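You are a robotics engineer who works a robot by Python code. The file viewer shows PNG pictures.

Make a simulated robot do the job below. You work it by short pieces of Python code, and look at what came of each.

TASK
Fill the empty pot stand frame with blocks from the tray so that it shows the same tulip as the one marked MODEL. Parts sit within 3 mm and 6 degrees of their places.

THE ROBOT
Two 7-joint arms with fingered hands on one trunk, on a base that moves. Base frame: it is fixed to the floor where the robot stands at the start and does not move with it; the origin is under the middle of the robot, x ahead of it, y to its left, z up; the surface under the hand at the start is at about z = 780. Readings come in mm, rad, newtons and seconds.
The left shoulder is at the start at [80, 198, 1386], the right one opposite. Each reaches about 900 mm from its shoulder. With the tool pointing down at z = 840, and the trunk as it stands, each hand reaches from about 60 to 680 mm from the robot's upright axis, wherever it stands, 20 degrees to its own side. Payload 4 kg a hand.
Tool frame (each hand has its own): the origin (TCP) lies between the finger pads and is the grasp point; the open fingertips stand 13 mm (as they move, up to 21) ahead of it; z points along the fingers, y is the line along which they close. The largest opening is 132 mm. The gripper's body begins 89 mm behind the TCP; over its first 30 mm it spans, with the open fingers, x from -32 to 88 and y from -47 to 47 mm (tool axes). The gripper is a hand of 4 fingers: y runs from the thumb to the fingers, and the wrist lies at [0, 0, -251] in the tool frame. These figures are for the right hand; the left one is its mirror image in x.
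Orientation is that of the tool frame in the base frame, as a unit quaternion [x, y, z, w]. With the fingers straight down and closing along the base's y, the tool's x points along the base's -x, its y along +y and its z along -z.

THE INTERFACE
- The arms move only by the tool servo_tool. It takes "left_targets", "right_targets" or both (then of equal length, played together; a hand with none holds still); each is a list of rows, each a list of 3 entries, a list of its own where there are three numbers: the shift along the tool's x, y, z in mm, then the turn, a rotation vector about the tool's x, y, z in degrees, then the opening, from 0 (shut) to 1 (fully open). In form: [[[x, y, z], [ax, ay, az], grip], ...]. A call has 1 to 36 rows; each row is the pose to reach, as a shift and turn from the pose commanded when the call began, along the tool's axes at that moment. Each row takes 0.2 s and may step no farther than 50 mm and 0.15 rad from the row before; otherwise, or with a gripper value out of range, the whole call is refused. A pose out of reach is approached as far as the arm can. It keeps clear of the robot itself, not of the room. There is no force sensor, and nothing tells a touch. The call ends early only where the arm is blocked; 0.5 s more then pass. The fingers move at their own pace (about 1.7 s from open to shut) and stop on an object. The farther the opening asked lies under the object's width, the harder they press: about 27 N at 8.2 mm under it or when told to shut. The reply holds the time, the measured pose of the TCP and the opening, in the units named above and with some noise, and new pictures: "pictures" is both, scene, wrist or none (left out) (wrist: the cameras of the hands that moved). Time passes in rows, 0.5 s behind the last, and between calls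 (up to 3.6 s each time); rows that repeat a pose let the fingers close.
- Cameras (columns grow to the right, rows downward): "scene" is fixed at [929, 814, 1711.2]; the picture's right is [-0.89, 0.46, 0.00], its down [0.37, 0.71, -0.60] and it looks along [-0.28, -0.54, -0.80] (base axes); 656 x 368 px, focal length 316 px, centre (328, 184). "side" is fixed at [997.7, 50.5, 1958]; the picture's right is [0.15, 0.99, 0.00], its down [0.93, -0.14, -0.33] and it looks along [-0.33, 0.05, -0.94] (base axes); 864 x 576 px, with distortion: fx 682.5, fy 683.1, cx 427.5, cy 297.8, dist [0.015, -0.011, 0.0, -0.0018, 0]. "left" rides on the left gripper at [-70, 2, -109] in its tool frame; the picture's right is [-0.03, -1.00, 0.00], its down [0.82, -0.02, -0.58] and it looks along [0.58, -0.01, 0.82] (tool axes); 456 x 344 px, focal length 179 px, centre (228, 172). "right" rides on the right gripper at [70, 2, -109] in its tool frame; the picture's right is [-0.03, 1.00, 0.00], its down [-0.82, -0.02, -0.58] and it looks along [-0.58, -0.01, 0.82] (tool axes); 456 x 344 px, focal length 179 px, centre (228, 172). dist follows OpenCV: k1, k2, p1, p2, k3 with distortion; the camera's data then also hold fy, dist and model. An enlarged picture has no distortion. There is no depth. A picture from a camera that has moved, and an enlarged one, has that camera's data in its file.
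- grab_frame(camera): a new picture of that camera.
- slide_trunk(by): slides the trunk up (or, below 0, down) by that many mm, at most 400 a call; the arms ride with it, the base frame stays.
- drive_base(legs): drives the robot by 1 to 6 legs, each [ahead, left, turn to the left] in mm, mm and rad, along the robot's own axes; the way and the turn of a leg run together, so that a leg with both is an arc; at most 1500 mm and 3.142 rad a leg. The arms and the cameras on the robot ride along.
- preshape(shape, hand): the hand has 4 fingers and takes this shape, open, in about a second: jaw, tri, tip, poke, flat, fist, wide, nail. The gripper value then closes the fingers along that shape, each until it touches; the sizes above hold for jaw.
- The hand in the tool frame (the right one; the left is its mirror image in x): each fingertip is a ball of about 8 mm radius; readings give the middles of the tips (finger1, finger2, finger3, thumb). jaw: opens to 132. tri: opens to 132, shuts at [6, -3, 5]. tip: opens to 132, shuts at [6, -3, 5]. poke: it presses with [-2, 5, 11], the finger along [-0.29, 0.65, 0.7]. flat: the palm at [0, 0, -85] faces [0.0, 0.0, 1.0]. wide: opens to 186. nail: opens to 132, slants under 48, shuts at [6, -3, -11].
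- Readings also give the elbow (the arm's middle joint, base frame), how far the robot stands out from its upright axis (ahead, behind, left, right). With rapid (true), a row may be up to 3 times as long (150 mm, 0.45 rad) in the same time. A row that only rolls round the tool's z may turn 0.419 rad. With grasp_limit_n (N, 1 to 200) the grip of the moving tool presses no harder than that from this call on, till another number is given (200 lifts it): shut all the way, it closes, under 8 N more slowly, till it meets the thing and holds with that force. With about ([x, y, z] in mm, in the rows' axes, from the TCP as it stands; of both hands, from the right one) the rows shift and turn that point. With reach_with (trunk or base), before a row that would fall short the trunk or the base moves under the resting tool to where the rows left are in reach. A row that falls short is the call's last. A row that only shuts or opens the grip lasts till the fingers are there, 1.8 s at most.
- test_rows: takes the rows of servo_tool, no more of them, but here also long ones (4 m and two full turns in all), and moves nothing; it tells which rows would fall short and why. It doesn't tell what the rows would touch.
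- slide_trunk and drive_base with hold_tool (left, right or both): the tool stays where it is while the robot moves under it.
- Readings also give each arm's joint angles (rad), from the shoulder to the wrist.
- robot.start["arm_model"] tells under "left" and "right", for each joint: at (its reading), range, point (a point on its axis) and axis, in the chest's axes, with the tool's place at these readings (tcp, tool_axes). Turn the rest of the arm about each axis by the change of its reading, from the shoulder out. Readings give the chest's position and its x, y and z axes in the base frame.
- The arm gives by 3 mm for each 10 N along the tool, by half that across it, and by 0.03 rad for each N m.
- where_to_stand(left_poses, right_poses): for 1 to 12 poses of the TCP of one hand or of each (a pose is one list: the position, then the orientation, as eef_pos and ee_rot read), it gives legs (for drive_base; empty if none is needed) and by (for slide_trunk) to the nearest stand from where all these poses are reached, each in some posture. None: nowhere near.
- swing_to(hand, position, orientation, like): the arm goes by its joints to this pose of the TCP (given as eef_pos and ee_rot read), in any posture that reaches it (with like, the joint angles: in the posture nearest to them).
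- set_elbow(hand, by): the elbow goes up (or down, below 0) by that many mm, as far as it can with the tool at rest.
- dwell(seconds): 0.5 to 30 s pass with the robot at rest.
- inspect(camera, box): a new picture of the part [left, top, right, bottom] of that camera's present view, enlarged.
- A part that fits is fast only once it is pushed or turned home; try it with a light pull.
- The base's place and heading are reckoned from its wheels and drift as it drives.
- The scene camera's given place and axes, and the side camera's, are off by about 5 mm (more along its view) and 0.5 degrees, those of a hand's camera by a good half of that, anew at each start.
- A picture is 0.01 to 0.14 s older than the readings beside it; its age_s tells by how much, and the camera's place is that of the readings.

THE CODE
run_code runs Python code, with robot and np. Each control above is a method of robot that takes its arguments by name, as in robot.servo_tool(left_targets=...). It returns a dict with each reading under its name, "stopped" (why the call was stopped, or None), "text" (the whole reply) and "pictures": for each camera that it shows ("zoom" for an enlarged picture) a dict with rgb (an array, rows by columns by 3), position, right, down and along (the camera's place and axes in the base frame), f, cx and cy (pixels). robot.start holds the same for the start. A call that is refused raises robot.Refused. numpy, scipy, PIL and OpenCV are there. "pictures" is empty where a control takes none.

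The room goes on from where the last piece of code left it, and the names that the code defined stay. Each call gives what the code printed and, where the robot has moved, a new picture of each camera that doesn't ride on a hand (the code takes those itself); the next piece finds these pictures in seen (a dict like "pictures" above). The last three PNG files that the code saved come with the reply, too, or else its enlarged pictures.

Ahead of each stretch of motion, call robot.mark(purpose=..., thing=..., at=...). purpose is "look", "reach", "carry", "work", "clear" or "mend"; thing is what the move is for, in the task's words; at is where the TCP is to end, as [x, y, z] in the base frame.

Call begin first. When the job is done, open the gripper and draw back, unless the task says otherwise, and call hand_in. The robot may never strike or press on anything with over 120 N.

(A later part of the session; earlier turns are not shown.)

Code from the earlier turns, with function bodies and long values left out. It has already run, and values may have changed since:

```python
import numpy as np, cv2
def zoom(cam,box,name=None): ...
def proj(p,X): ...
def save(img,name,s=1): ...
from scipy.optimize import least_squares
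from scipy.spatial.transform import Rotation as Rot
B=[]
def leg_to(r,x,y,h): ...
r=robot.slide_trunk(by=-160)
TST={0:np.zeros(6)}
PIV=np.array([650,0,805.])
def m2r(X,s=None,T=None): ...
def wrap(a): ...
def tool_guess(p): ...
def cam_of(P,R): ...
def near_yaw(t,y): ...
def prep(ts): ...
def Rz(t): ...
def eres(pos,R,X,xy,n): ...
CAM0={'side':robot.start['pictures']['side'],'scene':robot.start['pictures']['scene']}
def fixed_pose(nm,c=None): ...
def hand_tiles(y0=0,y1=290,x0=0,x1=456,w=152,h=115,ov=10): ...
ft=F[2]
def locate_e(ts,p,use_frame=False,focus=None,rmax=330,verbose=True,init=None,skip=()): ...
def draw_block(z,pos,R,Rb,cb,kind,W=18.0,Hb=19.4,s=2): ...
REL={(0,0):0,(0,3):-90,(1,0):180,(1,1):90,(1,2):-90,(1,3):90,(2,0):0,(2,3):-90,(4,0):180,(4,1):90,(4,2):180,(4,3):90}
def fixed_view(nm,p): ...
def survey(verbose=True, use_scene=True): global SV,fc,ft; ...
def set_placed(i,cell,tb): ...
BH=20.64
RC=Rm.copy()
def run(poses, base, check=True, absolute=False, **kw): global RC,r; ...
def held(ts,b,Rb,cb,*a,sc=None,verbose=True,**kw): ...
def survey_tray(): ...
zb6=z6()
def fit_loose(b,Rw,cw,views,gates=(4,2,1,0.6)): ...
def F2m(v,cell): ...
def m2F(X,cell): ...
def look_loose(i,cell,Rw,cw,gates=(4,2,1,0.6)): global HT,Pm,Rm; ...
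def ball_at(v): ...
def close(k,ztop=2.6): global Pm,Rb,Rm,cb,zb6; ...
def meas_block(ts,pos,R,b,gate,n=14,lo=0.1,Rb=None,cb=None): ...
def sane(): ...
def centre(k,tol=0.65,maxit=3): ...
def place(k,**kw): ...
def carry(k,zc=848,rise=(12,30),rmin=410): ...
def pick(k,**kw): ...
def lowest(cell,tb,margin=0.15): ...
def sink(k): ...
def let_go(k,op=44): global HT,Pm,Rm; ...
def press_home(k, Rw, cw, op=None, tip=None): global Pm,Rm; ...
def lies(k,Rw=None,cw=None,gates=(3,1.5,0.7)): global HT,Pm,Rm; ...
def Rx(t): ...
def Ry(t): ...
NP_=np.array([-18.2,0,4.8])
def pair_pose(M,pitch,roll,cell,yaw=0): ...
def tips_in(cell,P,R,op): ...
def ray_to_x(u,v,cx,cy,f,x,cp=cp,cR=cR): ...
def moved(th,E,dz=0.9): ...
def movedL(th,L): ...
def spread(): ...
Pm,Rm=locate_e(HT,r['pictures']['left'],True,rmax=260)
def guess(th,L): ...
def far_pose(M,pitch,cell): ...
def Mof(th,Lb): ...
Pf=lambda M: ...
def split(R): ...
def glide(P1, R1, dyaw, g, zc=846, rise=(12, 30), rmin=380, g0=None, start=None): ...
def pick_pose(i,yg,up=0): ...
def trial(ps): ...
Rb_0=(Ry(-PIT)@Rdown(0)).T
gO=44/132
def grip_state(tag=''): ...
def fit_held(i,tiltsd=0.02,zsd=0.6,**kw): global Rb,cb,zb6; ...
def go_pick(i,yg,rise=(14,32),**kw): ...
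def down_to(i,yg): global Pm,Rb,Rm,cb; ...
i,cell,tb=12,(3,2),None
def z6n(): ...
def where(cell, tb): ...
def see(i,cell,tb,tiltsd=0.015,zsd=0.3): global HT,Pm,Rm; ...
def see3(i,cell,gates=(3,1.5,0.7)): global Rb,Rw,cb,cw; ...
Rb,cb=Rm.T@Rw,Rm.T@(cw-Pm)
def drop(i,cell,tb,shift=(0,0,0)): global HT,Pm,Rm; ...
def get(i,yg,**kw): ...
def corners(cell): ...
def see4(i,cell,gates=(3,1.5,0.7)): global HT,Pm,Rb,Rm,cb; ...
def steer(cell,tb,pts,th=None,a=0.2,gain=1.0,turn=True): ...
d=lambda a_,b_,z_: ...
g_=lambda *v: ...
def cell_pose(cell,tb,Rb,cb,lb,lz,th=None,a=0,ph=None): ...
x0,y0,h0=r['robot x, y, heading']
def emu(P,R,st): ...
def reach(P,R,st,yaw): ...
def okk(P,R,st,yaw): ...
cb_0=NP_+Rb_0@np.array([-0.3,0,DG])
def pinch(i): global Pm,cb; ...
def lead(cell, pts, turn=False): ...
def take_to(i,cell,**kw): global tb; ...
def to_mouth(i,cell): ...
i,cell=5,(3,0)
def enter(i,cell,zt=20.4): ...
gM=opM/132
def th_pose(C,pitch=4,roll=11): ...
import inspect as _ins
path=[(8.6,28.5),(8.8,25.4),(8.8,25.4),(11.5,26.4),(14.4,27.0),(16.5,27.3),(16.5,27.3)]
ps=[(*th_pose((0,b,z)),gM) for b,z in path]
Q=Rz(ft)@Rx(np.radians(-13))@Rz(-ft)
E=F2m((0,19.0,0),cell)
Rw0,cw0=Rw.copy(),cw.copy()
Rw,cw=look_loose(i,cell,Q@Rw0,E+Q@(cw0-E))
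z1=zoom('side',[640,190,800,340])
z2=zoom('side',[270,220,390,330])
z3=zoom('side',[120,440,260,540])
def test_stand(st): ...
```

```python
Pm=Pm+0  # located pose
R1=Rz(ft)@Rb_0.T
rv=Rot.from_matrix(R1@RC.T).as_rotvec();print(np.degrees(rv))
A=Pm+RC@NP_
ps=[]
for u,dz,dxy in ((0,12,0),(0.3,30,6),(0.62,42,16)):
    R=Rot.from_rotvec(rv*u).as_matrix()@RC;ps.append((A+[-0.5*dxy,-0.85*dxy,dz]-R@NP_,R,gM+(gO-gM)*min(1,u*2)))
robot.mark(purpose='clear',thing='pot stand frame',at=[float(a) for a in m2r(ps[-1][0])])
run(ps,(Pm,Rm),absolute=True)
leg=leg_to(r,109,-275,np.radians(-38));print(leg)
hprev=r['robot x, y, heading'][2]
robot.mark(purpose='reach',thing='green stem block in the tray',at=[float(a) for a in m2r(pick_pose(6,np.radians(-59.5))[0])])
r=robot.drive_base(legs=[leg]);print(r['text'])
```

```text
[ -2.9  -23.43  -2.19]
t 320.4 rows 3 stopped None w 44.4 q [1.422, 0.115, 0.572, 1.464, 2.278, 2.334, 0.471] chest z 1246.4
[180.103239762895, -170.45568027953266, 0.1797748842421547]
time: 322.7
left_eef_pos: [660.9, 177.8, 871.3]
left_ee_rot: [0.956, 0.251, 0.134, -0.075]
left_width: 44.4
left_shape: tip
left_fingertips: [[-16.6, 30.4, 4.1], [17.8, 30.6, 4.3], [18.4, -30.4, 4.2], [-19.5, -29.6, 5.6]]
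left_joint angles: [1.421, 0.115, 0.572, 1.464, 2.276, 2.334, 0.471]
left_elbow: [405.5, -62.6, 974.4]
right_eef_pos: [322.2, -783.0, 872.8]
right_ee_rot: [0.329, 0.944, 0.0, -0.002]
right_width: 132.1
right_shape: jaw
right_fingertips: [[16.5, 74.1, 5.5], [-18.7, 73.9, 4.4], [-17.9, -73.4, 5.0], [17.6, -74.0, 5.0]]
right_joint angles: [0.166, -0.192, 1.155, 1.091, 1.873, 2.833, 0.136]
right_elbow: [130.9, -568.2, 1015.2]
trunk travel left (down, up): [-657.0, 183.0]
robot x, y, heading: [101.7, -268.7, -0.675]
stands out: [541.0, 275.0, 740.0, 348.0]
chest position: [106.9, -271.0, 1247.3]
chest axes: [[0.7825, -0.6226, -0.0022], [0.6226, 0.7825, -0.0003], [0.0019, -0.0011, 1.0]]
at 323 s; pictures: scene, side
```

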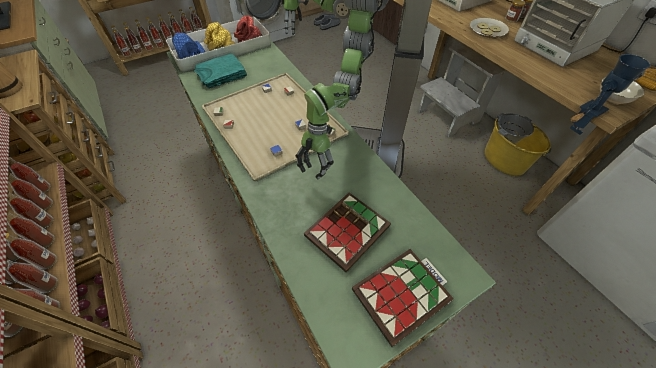

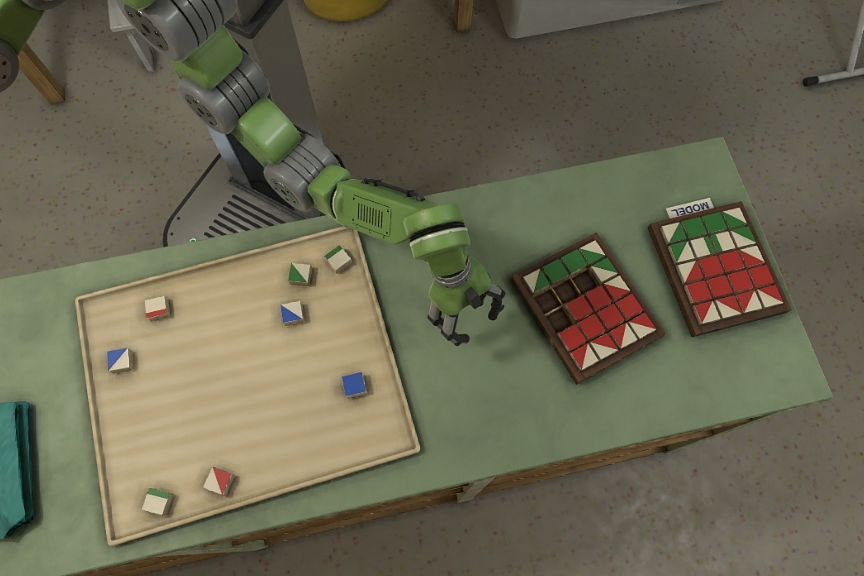

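```python
survey(True)
g=robot.grab_frame(camera='left');save(g['pictures']['left'],'h',2)
print(g.keys())
RC=Rz(r['robot x, y, heading'][2]-hprev)@RC
Rr=Rot.from_quat(r['left_ee_rot']).as_matrix();print(np.degrees(Rot.from_matrix(Rr@RC.T).as_rotvec()))
```

```text
frame moved [0. 0.] 0.0 n 21
  placed 1 (0, 1) off [-0.    0.14] yaw -0.09 height -0.18 tilt [-0.22 -0.41] [56, 56]
  placed 3 (0, 2) off [-0.11  0.08] yaw 0.1 height -0.23 tilt [-0.46 -0.47] [56, 56]
  placed 5 (3, 0) off [ 0.26 -0.18] yaw 0.45 height -0.08 tilt [-0.24  0.09] [56, 56]
  placed 7 (4, 0) off [-0.33 -0.09] yaw -0.05 height -0.17 tilt [-1.1   1.32] [42, 42]
  placed 8 (0, 3) off [ 0.4 -0.3] yaw -0.0 height -0.17 tilt [-0.63 -0.8 ] [42, 42]
  placed 10 (4, 2) off [0.21 0.41] yaw -0.32 height -0.13 tilt [-1.03  0.99] [42, 42]
  placed 11 (0, 0) off [-0.46  0.23] yaw -0.39 height -0.45 tilt [ 0.78 -0.65] [42, 42]
  placed 12 (3, 2) off [-0.44  0.23] yaw -0.0 height -0.05 tilt [-0.29 -0.33] [56, 56]
  placed 13 (3, 3) off [-0.06 -0.4 ] yaw -0.01 height -0.06 tilt [-0.25 -0.26] [56, 56]
  placed 14 (2, 1) off [0.14 0.24] yaw 0.13 height -0.07 tilt [ 0.04 -0.35] [56, 56]
  placed 15 (2, 2) off [0.38 0.08] yaw -0.18 height -0.1 tilt [-0.45 -0.29] [56, 56]
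  placed 16 (1, 3) off [ 0.03 -0.42] yaw 0.02 height -0.17 tilt [-0.22 -0.41] [42, 42]
  placed 18 (3, 1) off [-0.4  -0.05] yaw 0.04 height -0.06 tilt [-0.4  -0.13] [56, 56]
  placed 19 (4, 3) off [ 0.68 -0.42] yaw -0.01 height -0.21 tilt [-0.16  1.04] [42, 42]
  placed 20 (4, 1) off [-0.03 -0.5 ] yaw -0.01 height -0.08 tilt [-0.66  0.97] [42, 42]
  placed 21 (2, 3) off [-0.49  0.37] yaw -0.17 height 0.01 tilt [-0.1   0.41] [42, 42]
dict_keys(['stopped', 'text', 'taken', 'pictures'])
[0.28 0.03 0.02]
at 323 s; pictures: h.png
```

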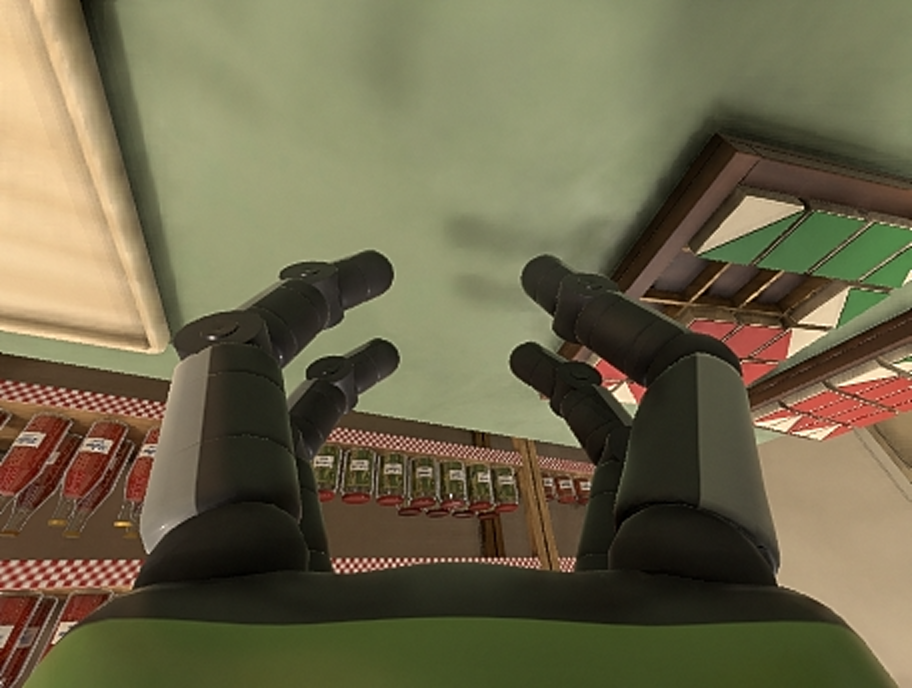

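```python
HT=hand_tiles(50,230,270,456,100,75);p=g['pictures']['left']
P0,R0=tool_guess(p);print(P0)
best=[]
for dx in (-5,0,5):
    for dy in (-5,0,5):
        P_,R_=locate_e(HT,p,True,rmax=400,verbose=False,init=(P0+[dx,dy,0],R0))
        P_,R_=locate_e(HT,p,True,rmax=400,init=(P_,R_))
Pq,Rq=locate_e(HT,p,True,rmax=400)
```

```text
[663.86 177.32 870.72]
locate: off readings [-0.16 -5.15 -1.53] [-0.14 -0.2   0.22] {1: 56, 3: 50, 5: 16, 7: 10, 8: 30, 11: 42, 13: 29, 14: 23, 15: 36, 16: 42, 20: 19, 21: 39, 'frame': 21} mad 0.075
locate: off readings [-3.45  3.   -0.36] [-0.32  0.05  0.18] {1: 22, 3: 23, 5: 5, 8: 11, 11: 11, 13: 11, 14: 12, 15: 12, 16: 10, 20: 7, 21: 12, 'frame': 7} mad 0.05
locate: off readings [-5.13  6.98  0.02] [-0.42 -0.    0.13] {1: 21, 3: 24, 8: 11, 11: 9, 13: 9, 14: 9, 15: 12, 16: 8, 20: 7, 21: 13, 'frame': 8} mad 0.059
locate: off readings [-0.16 -5.15 -1.53] [-0.14 -0.2   0.22] {1: 56, 3: 50, 5: 16, 7: 10, 8: 30, 11: 42, 13: 29, 14: 23, 15: 36, 16: 42, 20: 19, 21: 39, 'frame': 21} mad 0.075
locate: off readings [ 1.86  1.53 -1.45] [-0.15 -0.41  0.03] {16: 13, 20: 13, 21: 13, 'frame': 0} mad 0.024
locate: off readings [-0.99  1.69  2.18] [0.21 0.03 0.17] {'frame': 2} mad 0.011
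locate: off readings [10.36 -0.69 -2.39] [-0.06 -0.1   0.36] {1: 21, 3: 19, 5: 6, 8: 7, 11: 10, 13: 15, 14: 12, 15: 19, 16: 10, 21: 7, 'frame': 9} mad 0.11
locate: off readings [ 4.73  7.58 -0.86] [-0.33 -0.16 -0.01] {16: 10, 20: 14, 21: 12, 'frame': 1} mad 0.075
locate: off readings [ 4.21  8.13 -2.21] [-0.01 -0.29 -0.2 ] {16: 12, 20: 13, 21: 12, 'frame': 2} mad 0.087
locate: off readings [-0.17 -5.14 -1.52] [-0.14 -0.2   0.22] {1: 56, 3: 48, 5: 16, 7: 10, 8: 30, 11: 42, 13: 29, 14: 23, 15: 34, 16: 42, 20: 19, 21: 39, 'frame': 21} mad 0.076
at 323 s; pictures: 2797_zoom.png, 2798_zoom.png, 2799_zoom.png
```

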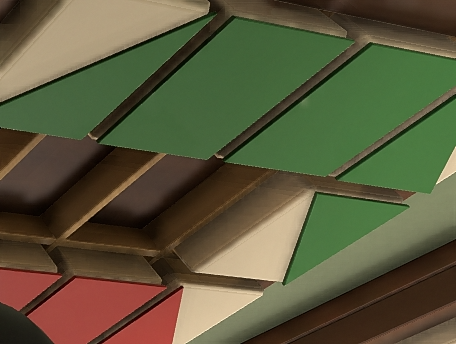

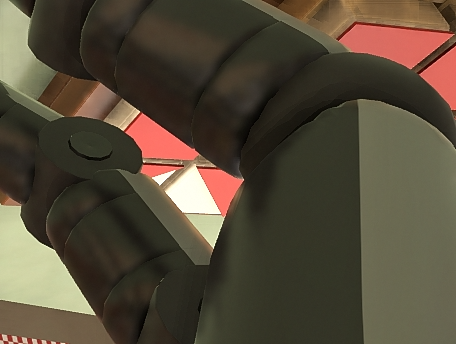

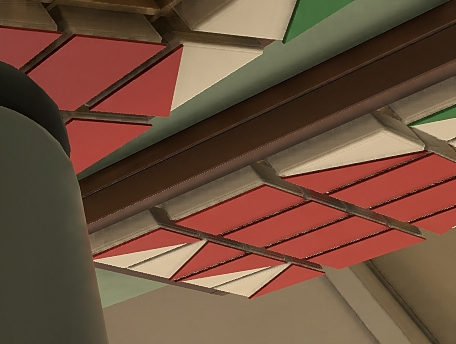

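```python
TST[1]=TST[0]+np.array([0.2,4.6,0.9,0,0,0]);STAND=1
Pm,Rm=P0+[-0.16,-5.15,-1.53],Rot.from_rotvec(np.radians([-0.14,-0.2,0.22])).as_matrix()@R0
RC=Rz(np.radians(0.2))@RC;NB=2
x0,y0,h0=r['robot x, y, heading']
print(test_stand((x0,y0,h0,0)))
```

```text
6 cell (1, 2) block turn 79.4 hand turn 79.4
   22 cell (1, 1) block turn -47.8 hand turn -47.8
   2 cell (1, 0) block turn -55.7 hand turn -55.7
   23 cell (2, 0) block turn -41.3 hand turn -41.3
[(6, 'ok', 'ok'), (22, 'ok', 'ok'), (2, 'ok', 'ok'), (23, 'ok', 'ok')]
at 323 s; pictures: scene, side
```

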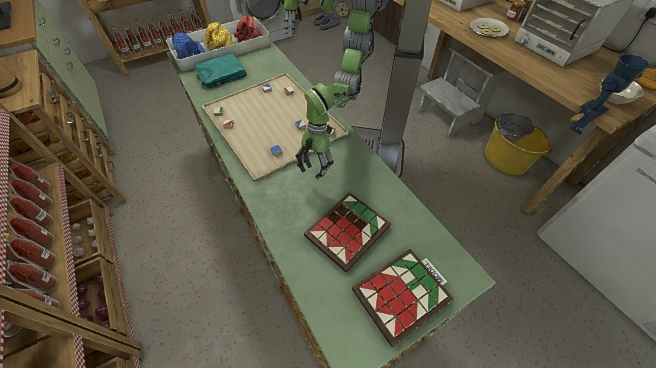

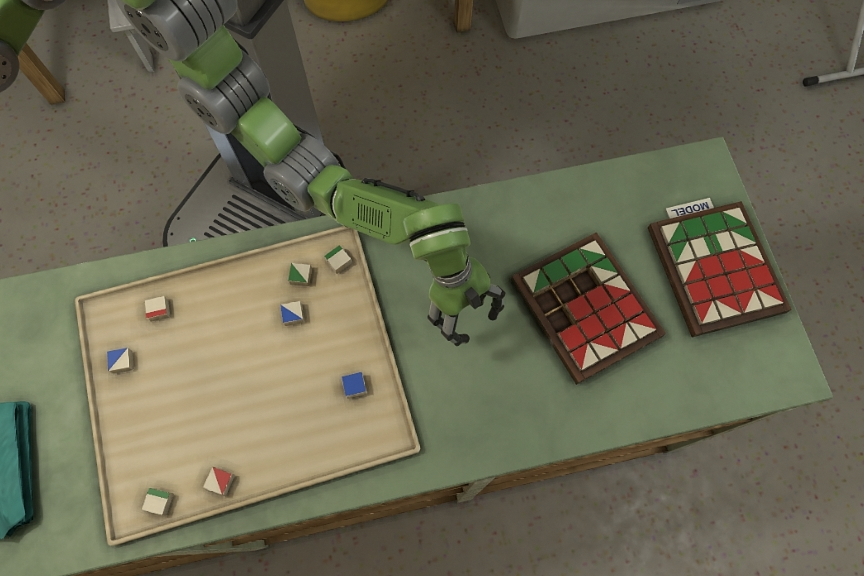

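```python
i=6;cell=(1,2)
yg=go_pick(i,-59.5,rise=None,zc=852)
save(r['pictures']['left'],'h',2);print(r['left_elbow'])
ph,Rh_=cam_of(Pm,Rm);X=np.r_[B[i]['c'],B[i]['z']];Q=(X-ph)@Rh_;u=Q[:2]/Q[2]*179.1+[228,172];zh=zoom('left',[int(u[0]-70),int(u[1]-53),int(u[0]+70),int(u[1]+53)])
save(draw_block(zh,ph,Rh_,Rz(B[i]['t']),X,B[i]['kind'],Hb=20.3),'fit')
```

```text
t 328.1 rows 22 stopped None w 44.4 q [1.611, -0.899, 1.251, 1.548, 2.37, 2.779, -1.452] chest z 1247.3
locate: off readings [1.99 0.63 0.48] [ 0.02 -0.02 -0.01] {2: 30, 4: 39, 6: 36, 17: 35} mad 0.09
   actual minus commanded turn [0.25 0.3  0.14]
   block 6 in tool [-24.48   2.49  18.3 ] yaw off -0.2 tool lean [ 12.06 -20.61]
   its own fit differs by [0.03 0.03 0.25] [ 0.    0.01 -0.08]
[269.1, -197.4, 998.4]
at 328 s; pictures: scene, side, h.png, fit.png
```

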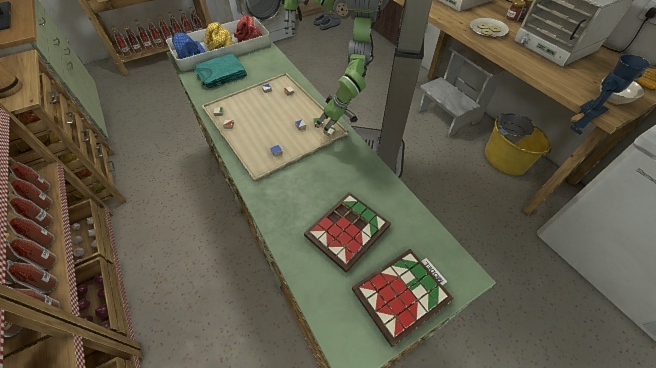

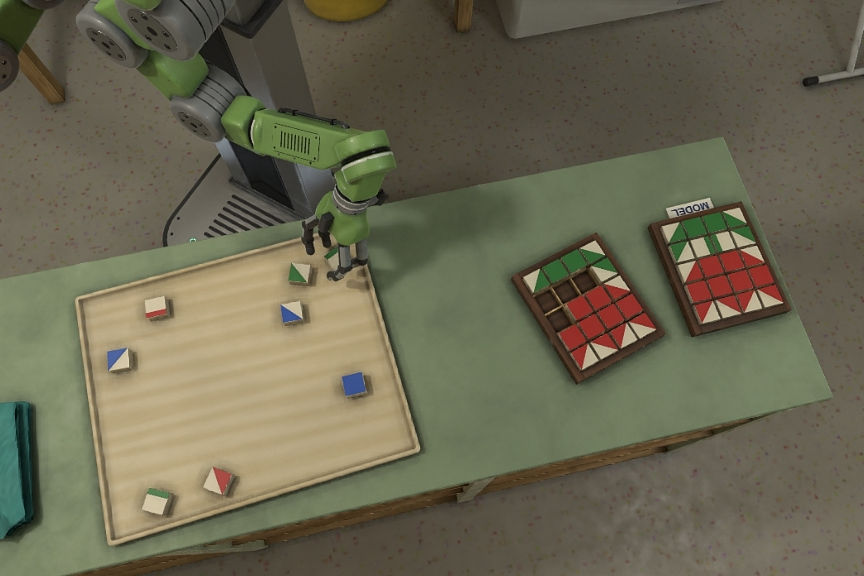

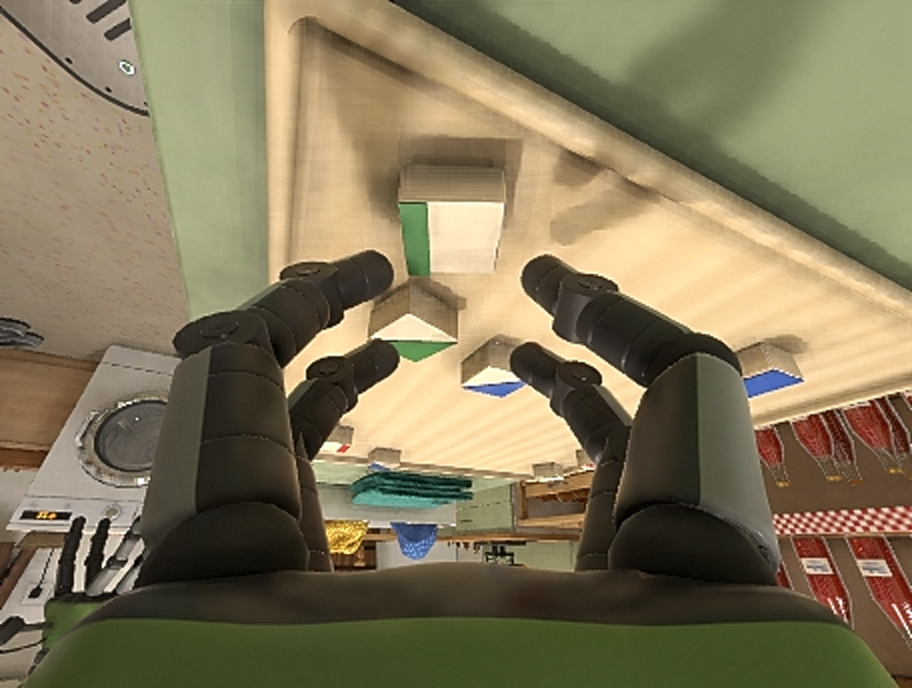

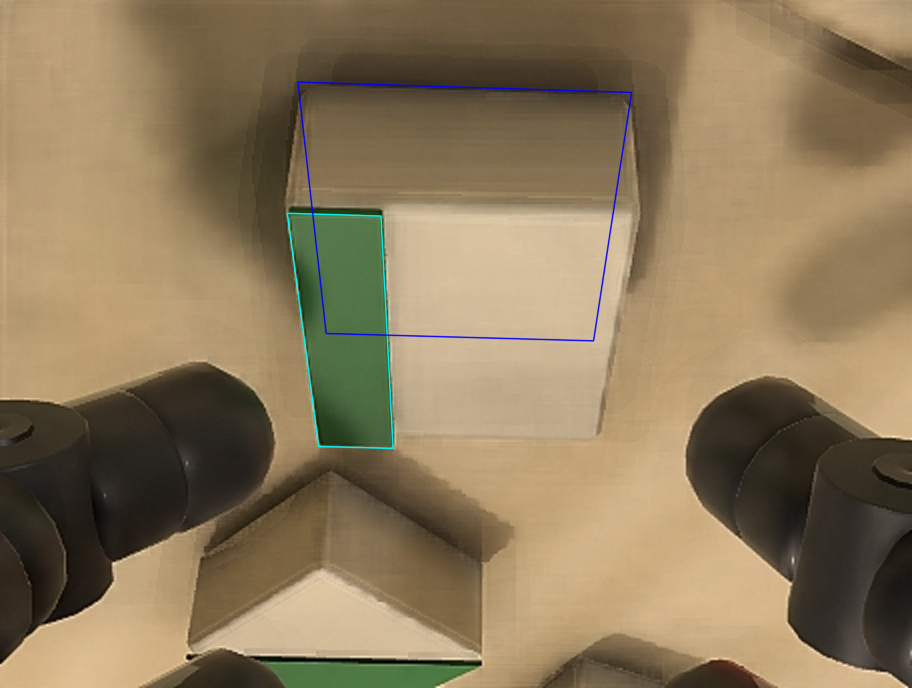

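```python
down_to(i,yg);e=Rb_0.T@(cb-cb_0);save(zb6[0],'pick',1.3);print(e)
if np.abs(e).max()<2.5:
    e,ln=pinch(i);save(zb6[0],'held',1.3)
    ph,Rh_=cam_of(Pm,Rm);save(draw_block(zb6[0],ph,Rh_,Rm@Rb,Pm+Rm@cb,B[i]['kind'],Hb=20.3),'fit')
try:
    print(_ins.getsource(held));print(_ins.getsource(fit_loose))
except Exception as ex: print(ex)
```

```text
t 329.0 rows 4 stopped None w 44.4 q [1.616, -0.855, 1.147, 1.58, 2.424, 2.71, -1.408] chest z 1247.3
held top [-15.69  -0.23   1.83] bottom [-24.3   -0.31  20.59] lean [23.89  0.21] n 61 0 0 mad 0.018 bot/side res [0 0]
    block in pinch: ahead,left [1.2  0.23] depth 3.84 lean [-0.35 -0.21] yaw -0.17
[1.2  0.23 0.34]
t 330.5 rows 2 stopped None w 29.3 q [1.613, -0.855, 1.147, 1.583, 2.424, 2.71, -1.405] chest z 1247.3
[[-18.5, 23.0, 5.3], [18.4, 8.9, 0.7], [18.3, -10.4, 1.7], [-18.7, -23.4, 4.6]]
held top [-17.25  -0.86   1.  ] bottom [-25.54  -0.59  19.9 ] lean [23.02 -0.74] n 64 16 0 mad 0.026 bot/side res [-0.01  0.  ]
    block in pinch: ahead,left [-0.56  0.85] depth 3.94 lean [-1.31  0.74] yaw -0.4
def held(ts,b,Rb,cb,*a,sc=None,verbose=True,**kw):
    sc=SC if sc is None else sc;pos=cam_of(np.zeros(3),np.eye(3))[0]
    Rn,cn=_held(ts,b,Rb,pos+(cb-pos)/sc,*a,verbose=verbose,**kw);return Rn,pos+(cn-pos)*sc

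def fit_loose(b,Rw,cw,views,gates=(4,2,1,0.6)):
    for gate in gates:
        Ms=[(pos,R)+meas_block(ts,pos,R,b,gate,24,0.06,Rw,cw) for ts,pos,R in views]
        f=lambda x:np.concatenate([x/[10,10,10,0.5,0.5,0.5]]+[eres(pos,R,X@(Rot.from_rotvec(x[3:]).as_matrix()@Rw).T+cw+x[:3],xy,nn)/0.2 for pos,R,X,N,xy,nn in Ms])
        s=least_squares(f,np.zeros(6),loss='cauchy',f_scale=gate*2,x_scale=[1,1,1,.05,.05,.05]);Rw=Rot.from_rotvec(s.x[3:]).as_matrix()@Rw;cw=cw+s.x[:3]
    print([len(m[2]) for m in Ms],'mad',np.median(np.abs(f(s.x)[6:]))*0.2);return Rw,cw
at 330 s; pictures: scene, side, pick.png, held.png, fit.png
```

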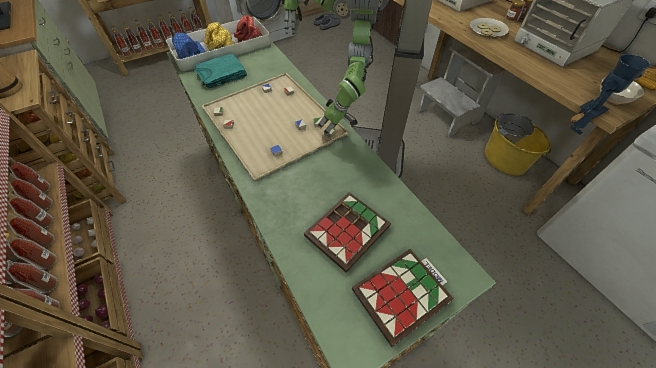

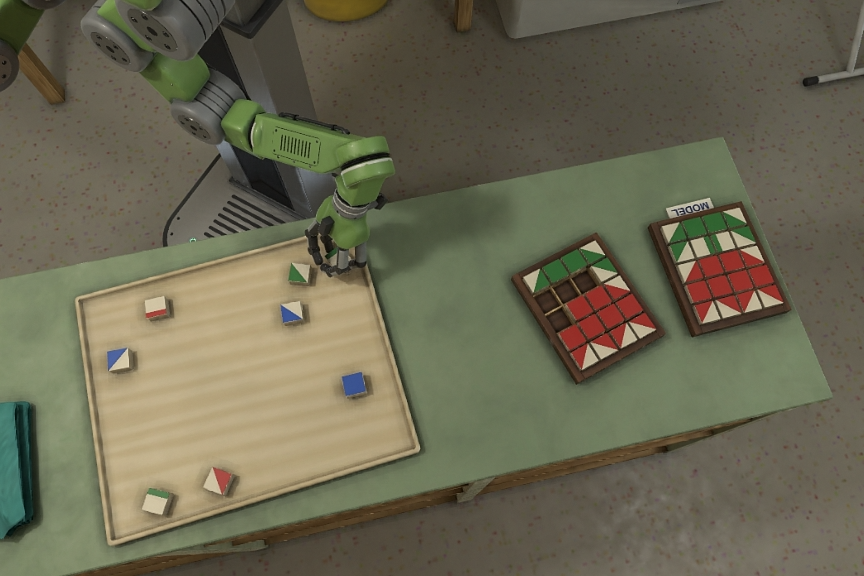

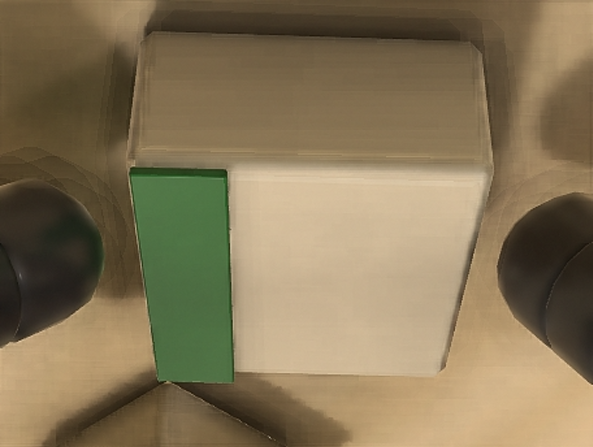

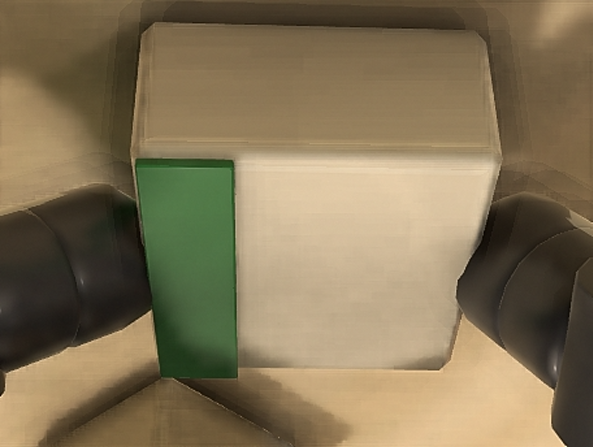

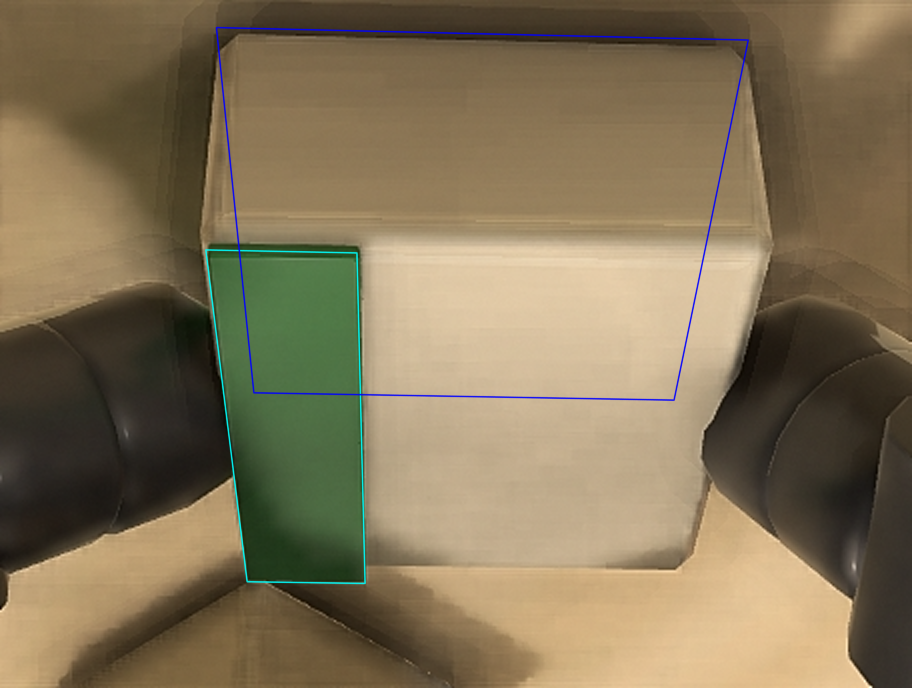

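```python
st=take_to(i,cell)
ph,Rh_=cam_of(Pm,Rm);save(draw_block(zb6[0],ph,Rh_,Rm@Rb,Pm+Rm@cb,B[i]['kind'],Hb=20.3),'fit');save(r['pictures']['left'],'h',2);print(r['left_elbow'])
```

```text
t 334.2 rows 15 stopped None w 32.0 q [1.768, 0.712, 0.213, 0.871, 2.724, 1.752, 0.262] chest z 1247.3
[[-17.7, 24.0, 5.1], [17.8, 21.5, 4.9], [18.6, -22.2, 5.2], [-18.7, -24.2, 5.7]]
locate: off readings [ 1.03 -0.84 -0.36] [-0.1  -0.29  0.13] {1: 56, 3: 56, 5: 14, 7: 9, 8: 42, 10: 42, 11: 42, 12: 56, 13: 30, 14: 27, 15: 22, 16: 36, 18: 22, 20: 22, 21: 13, 34: 29, 'frame': 19} mad 0.057
   actual minus commanded turn [-0.02 -0.26 -0.07]
held top [-17.69  -0.48   1.71] bottom [-25.52  -0.48  20.81] lean [21.73  0.01] n 56 16 0 mad 0.017 bot/side res [0.01 0.  ]
    block in pinch: ahead,left [-0.66  0.48] depth 3.11 lean [-2.71 -0.01] yaw -0.18
>> cell (1, 2) low edge [ -2.09 -18.69  15.99] high edge [-2.16 16.94 21.1 ] roll,pitch [8.15 3.37] yaw 0.35 thumb z 38.98
[408.9, 68.5, 1049.0]
at 334 s; pictures: scene, side, fit.png, h.png
```

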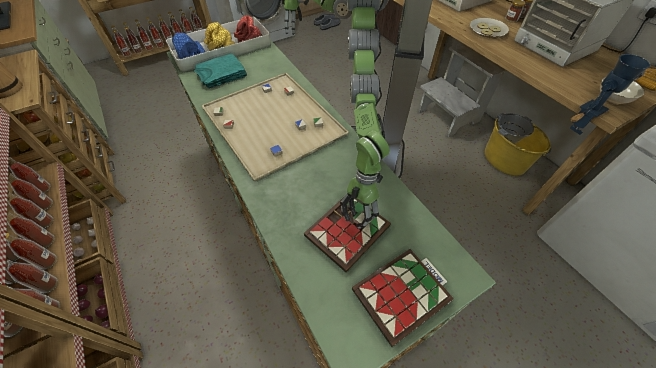

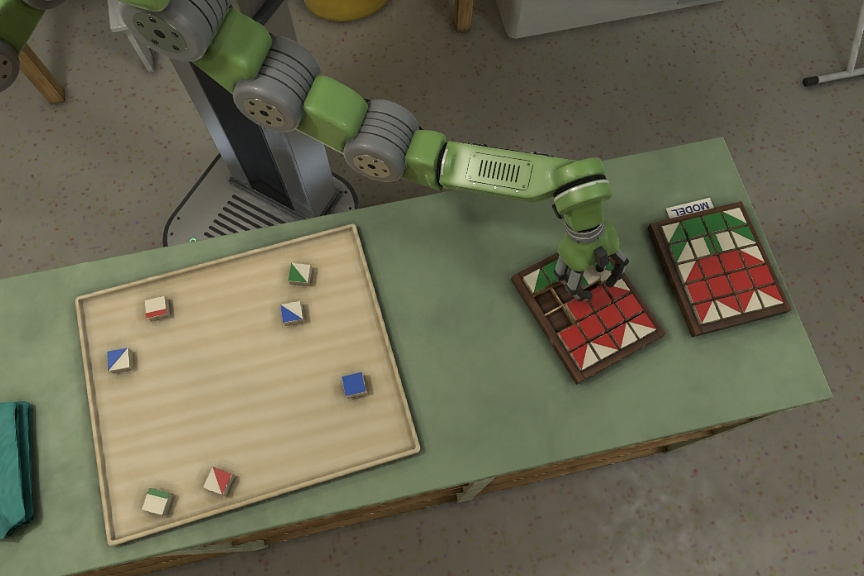

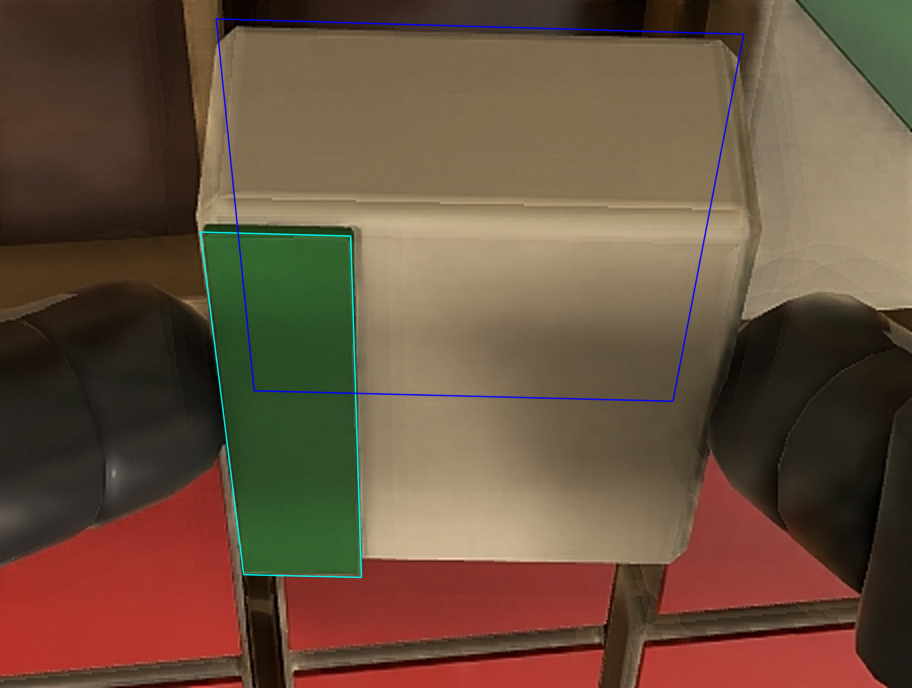

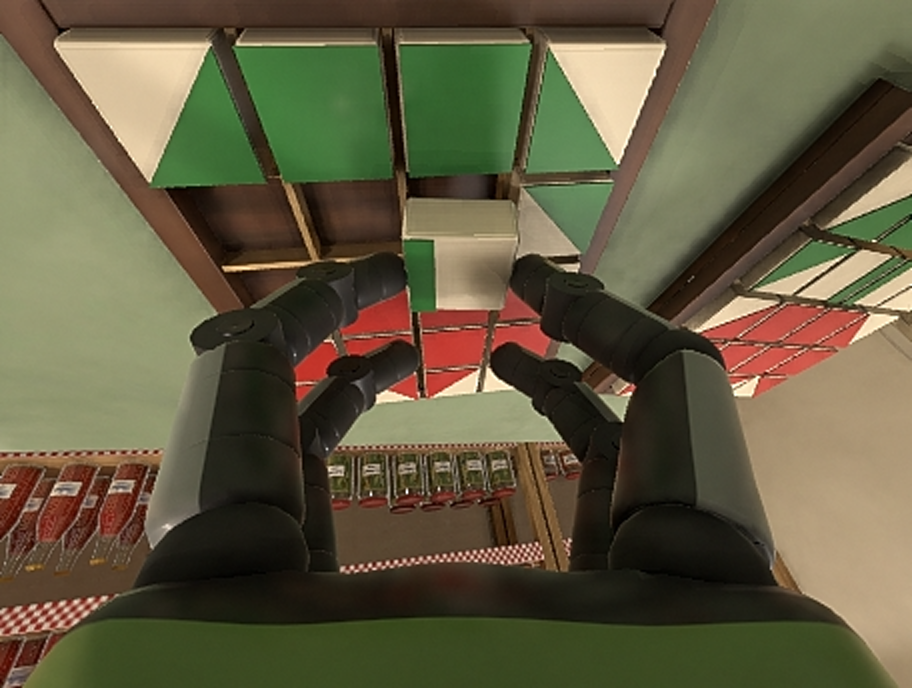

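```python
st=to_mouth(i,cell)
```

```text
t 335.1 rows 4 stopped None w 32.0 q [1.768, 0.731, 0.18, 0.841, 2.751, 1.695, 0.283] chest z 1247.3
locate: off readings [ 1.45 -1.33  2.09] [-0.09 -0.3  -0.02] {1: 56, 3: 56, 5: 8, 8: 42, 10: 42, 11: 42, 12: 56, 13: 21, 14: 29, 15: 33, 16: 31, 18: 11, 19: 17, 20: 34, 21: 23, 30: 42, 34: 21, 'frame': 16} mad 0.061
[64, 29, 64] mad 0.07891355789258278
   hand-only fit: bottom differs by [ 0.08 -1.22 -1.58]
    block in pinch: ahead,left [-0.9  0.4] depth 4.43 lean [-2.61 -4.03] yaw -0.17
>> cell (1, 2) low edge [ -0.25 -15.9    3.43] high edge [-0.08 19.29 11.02] roll,pitch [12.17  3.48] yaw 0.1 thumb z 26.08
   near-low [-18.21 -16.04   4.51] far-low [ 17.72 -15.75   2.35] near-high [-18.04  19.15  12.09] far-high [17.89 19.44  9.94]
at 335 s; pictures: scene, side, fit.png
```

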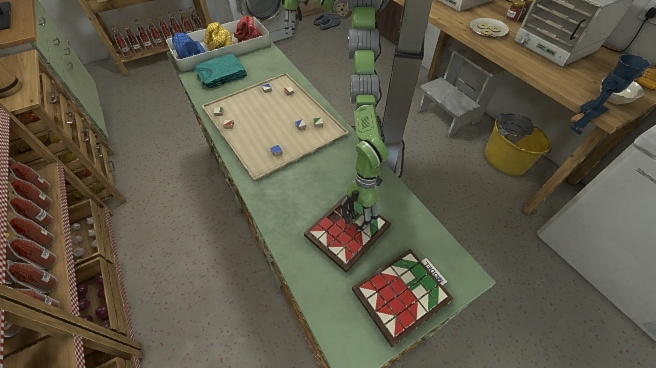

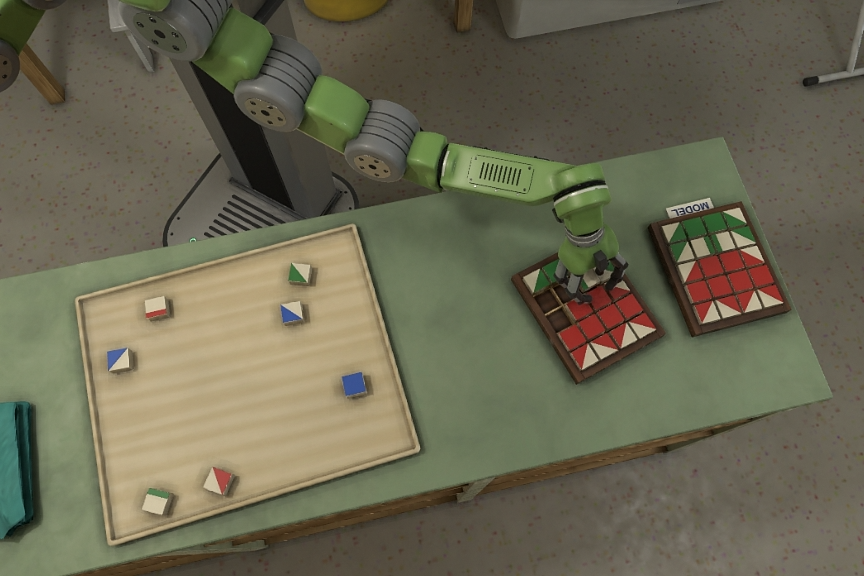

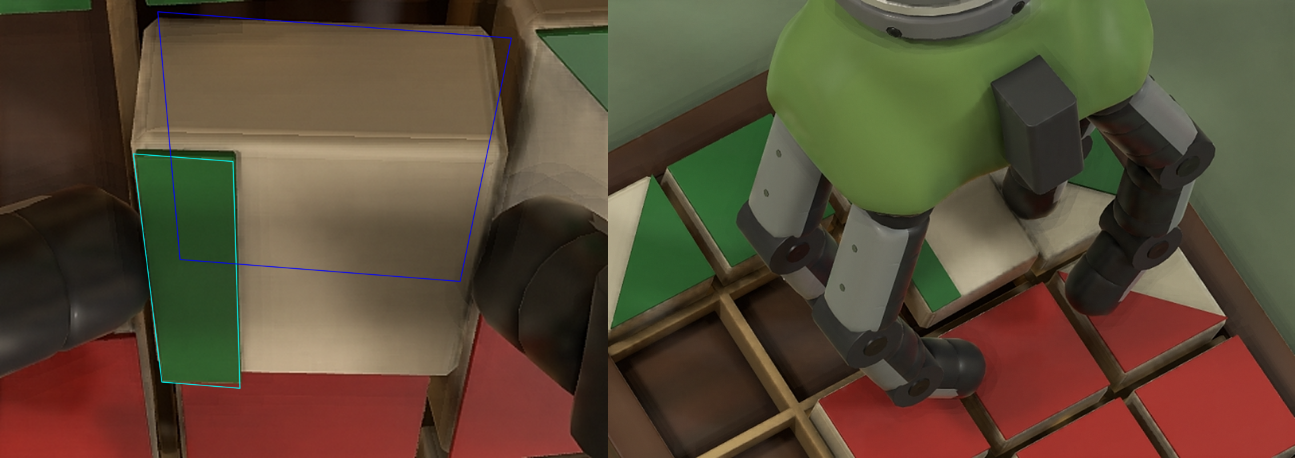

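```python
def fit_t(b,Rw,cw,views,gates=(1.5,0.7),rs=(0.002,0.05,0.01)):
    Q=Rz(ft)
    for gate in gates:
        Ms=[(pos,R)+meas_block(ts,pos,R,b,gate,24,0.06,Rw,cw) for ts,pos,R in views]
        f=lambda x:np.concatenate([x/[10,10,10,*rs]]+[eres(pos,R,X@(Rot.from_rotvec(Q@x[3:]).as_matrix()@Rw).T+cw+x[:3],xy,nn)/0.2 for pos,R,X,N,xy,nn in Ms])
        s=least_squares(f,np.zeros(6),loss='cauchy',f_scale=gate*2,x_scale=[1,1,1,.05,.05,.05]);Rw=Rot.from_rotvec(Q@s.x[3:]).as_matrix()@Rw;cw=cw+s.x[:3]
    print([len(m[2]) for m in Ms],'mad',np.median(np.abs(f(s.x)[6:]))*0.2);return Rw,cw
def see5(i,cell,relocate=True):
    global Pm,Rm,Rb,cb,HT
    if relocate: HT=hand_tiles(0,230);Pm,Rm=locate_e(HT,r['pictures']['left'],True,rmax=260)
    ph,Rh_=cam_of(Pm,Rm);X=Pm+Rm@cb;vs=[]
    for nm,w,h in (('side',108,72),('scene',72,41)):
        u=proj(fixed_view(nm,CAM0[nm]),X);vs.append((prep([zoom(nm,[int(u[0]-w/2),int(u[1]-h/2),int(u[0]+w/2),int(u[1]+h/2)])]),*fixed_pose(nm)))
    zh=z6n();R1,c1=held(zh,B[i],Rb,cb,tiltsd=0.06,zsd=1.2,verbose=True)
    Rw,cw=fit_t(B[i],Rm@R1,Pm+Rm@c1,[(zh,ph,Rh_)]+vs)
    print('   three views shift the bottom by',Rz(-ft)@((cw-BH*Rw[:,2])-(Rm@(c1-BH*R1[:,2])+Pm)))
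    Rb,cb=R1,c1;grip_state();st=where(cell,tb);corners(cell)
    save(np.hstack([cv2.resize(draw_block(zh[0],ph,Rh_,Rm@Rb,Pm+Rm@cb,B[i]['kind'],Hb=20.3),(912,688)),cv2.resize(vs[0][0][0]['rgb'],(1032,688))]),'fit');return st
Rb_keep=Rb.copy();cb_keep=cb.copy()
# start from the pose in the pinch measured at the hover
Rb=Rb_0@Rot.from_rotvec(np.radians([0,-2.7,0])).as_matrix()@Rz(np.round(split(Rb_0.T@Rb_keep)[1]/(np.pi/2))*np.pi/2);cb=np.array([-17.69,-0.48,1.71]);grip_state()
st=see5(i,cell,False);st=see5(i,cell,False)
```

```text
block in pinch: ahead,left [-0.54  0.48] depth 3.02 lean [-2.7  0. ] yaw 0.0
held top [-17.64  -0.47   1.9 ] bottom [-25.5   -0.37  20.99] lean [21.81 -0.3 ] n 64 16 0 mad 0.016 bot/side res [-0.01  0.  ]
[64, 29, 64] mad 0.05643887856778104
   three views shift the bottom by [-0.33 -0.01  0.5 ]
    block in pinch: ahead,left [-0.53  0.47] depth 2.96 lean [-2.62  0.3 ] yaw -0.21
>> cell (1, 2) low edge [  0.07 -17.39   3.02] high edge [ 0.04 18.27  7.93] roll,pitch [7.83 3.45] yaw 0.29 thumb z 26.08
   near-low [-17.9  -17.56   4.08] far-low [ 18.04 -17.23   1.95] near-high [-17.93  18.11   9.  ] far-high [18.   18.43  6.86]
held top [-17.64  -0.47   1.93] bottom [-25.49  -0.35  21.02] lean [21.79 -0.33] n 64 16 0 mad 0.019 bot/side res [-0.  0.]
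[64, 29, 64] mad 0.05674798386847779
   three views shift the bottom by [-0.36 -0.01  0.56]
    block in pinch: ahead,left [-0.52  0.47] depth 2.93 lean [-2.65  0.33] yaw -0.22
>> cell (1, 2) low edge [  0.08 -17.41   3.  ] high edge [ 0.06 18.26  7.9 ] roll,pitch [7.8  3.43] yaw 0.27 thumb z 26.08
   near-low [-17.88 -17.56   4.06] far-low [ 18.05 -17.25   1.94] near-high [-17.91  18.1    8.96] far-high [18.03 18.42  6.83]
at 335 s; pictures: fit.png
```

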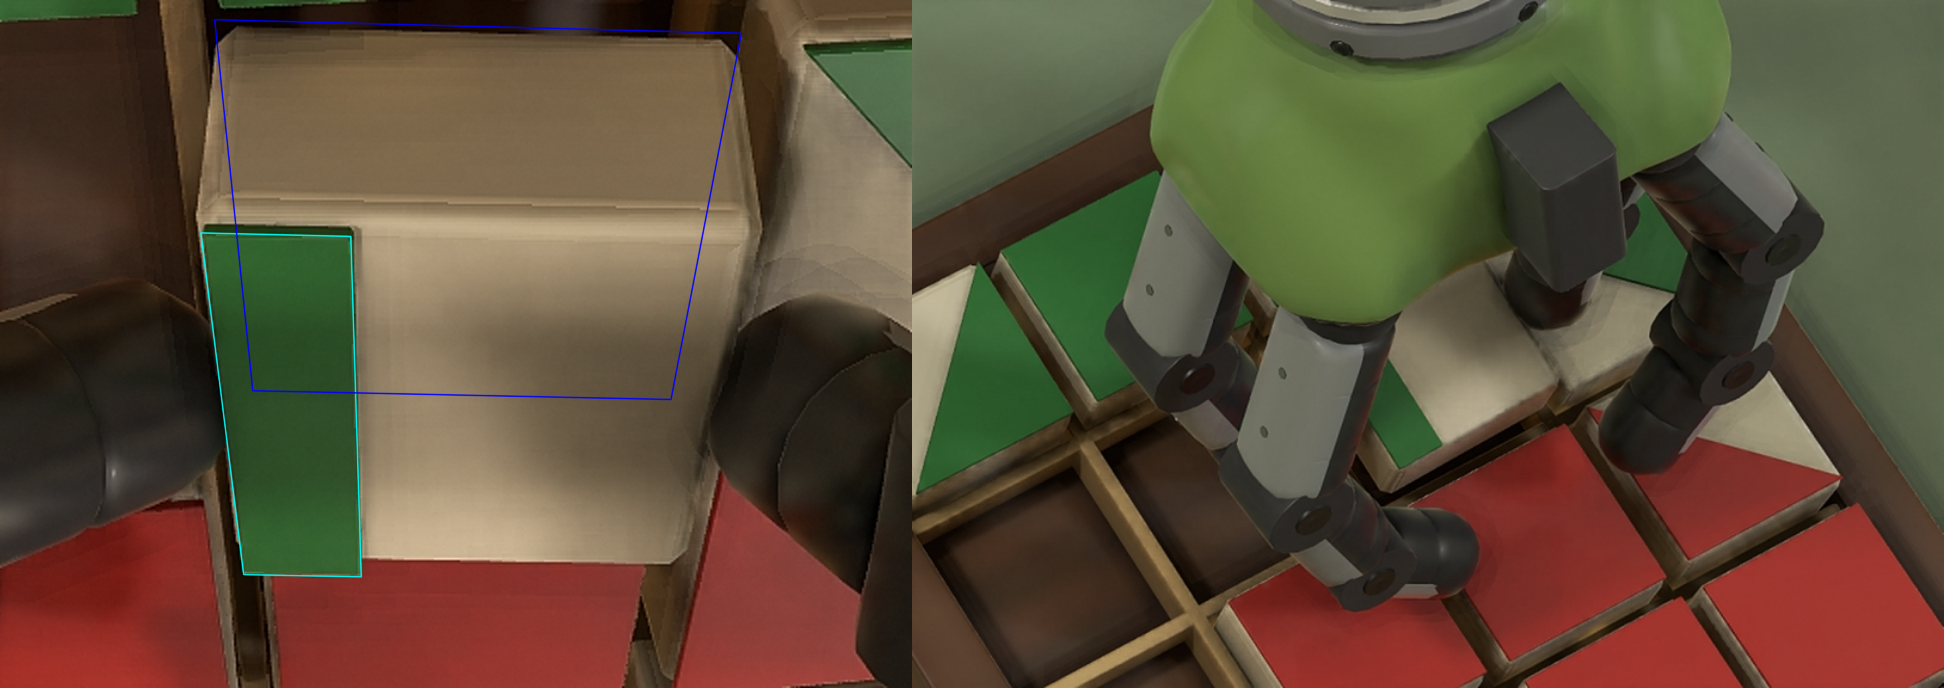

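```python
def enter5(i,cell,zt=21.0,a=18.3,b=-17.45):
    X=cb+Rb@Rz(ft-tb)@np.array([18,-18,-BH]);c0=m2F(Pm+Rm@X,cell);z=c0[2];T=m2F(Pm+Rm@np.array([-18.2,-23,4.8]),cell)[2];ze=max(z-(T-zt),-5.5);print('   corner goes to',round(ze,2))
    run(lead(cell,[(a-0.3,b+0.15,z+(ze-z)*0.3),(a-0.1,b+0.05,z+(ze-z)*0.7),(a,b,ze),(a,b,ze)]),(Pm,Rm));return see5(i,cell)
st=enter5(i,cell,20.9)
```

```text
corner goes to -3.24
t 336.0 rows 4 stopped None w 32.0 q [1.768, 0.731, 0.173, 0.836, 2.758, 1.677, 0.288] chest z 1247.3
locate: off readings [ 1.41 -1.31  0.69] [-0.25 -0.28  0.07] {1: 56, 3: 56, 5: 6, 8: 42, 10: 42, 11: 42, 12: 52, 13: 20, 14: 27, 15: 39, 16: 23, 18: 18, 19: 20, 20: 36, 21: 28, 30: 42, 34: 18, 'frame': 14} mad 0.064
held top [-17.64  -0.61   2.03] bottom [-25.05  -0.52  21.3 ] lean [20.55 -0.24] n 64 3 0 mad 0.023 bot/side res [0.01 0.  ]
[64, 29, 64] mad 0.06709613913091488
   three views shift the bottom by [-0.48 -0.04  0.56]
    block in pinch: ahead,left [-0.48  0.61] depth 2.84 lean [-3.98  0.24] yaw -0.26
>> cell (1, 2) low edge [  0.62 -18.04  -2.38] high edge [ 0.6  17.62  2.56] roll,pitch [7.89 2.11] yaw 0.17 thumb z 20.82
   near-low [-17.37 -18.14  -1.73] far-low [ 18.61 -17.95  -3.04] near-high [-17.38  17.52   3.22] far-high [18.59 17.71  1.91]
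at 336 s; pictures: scene, side, fit.png
```

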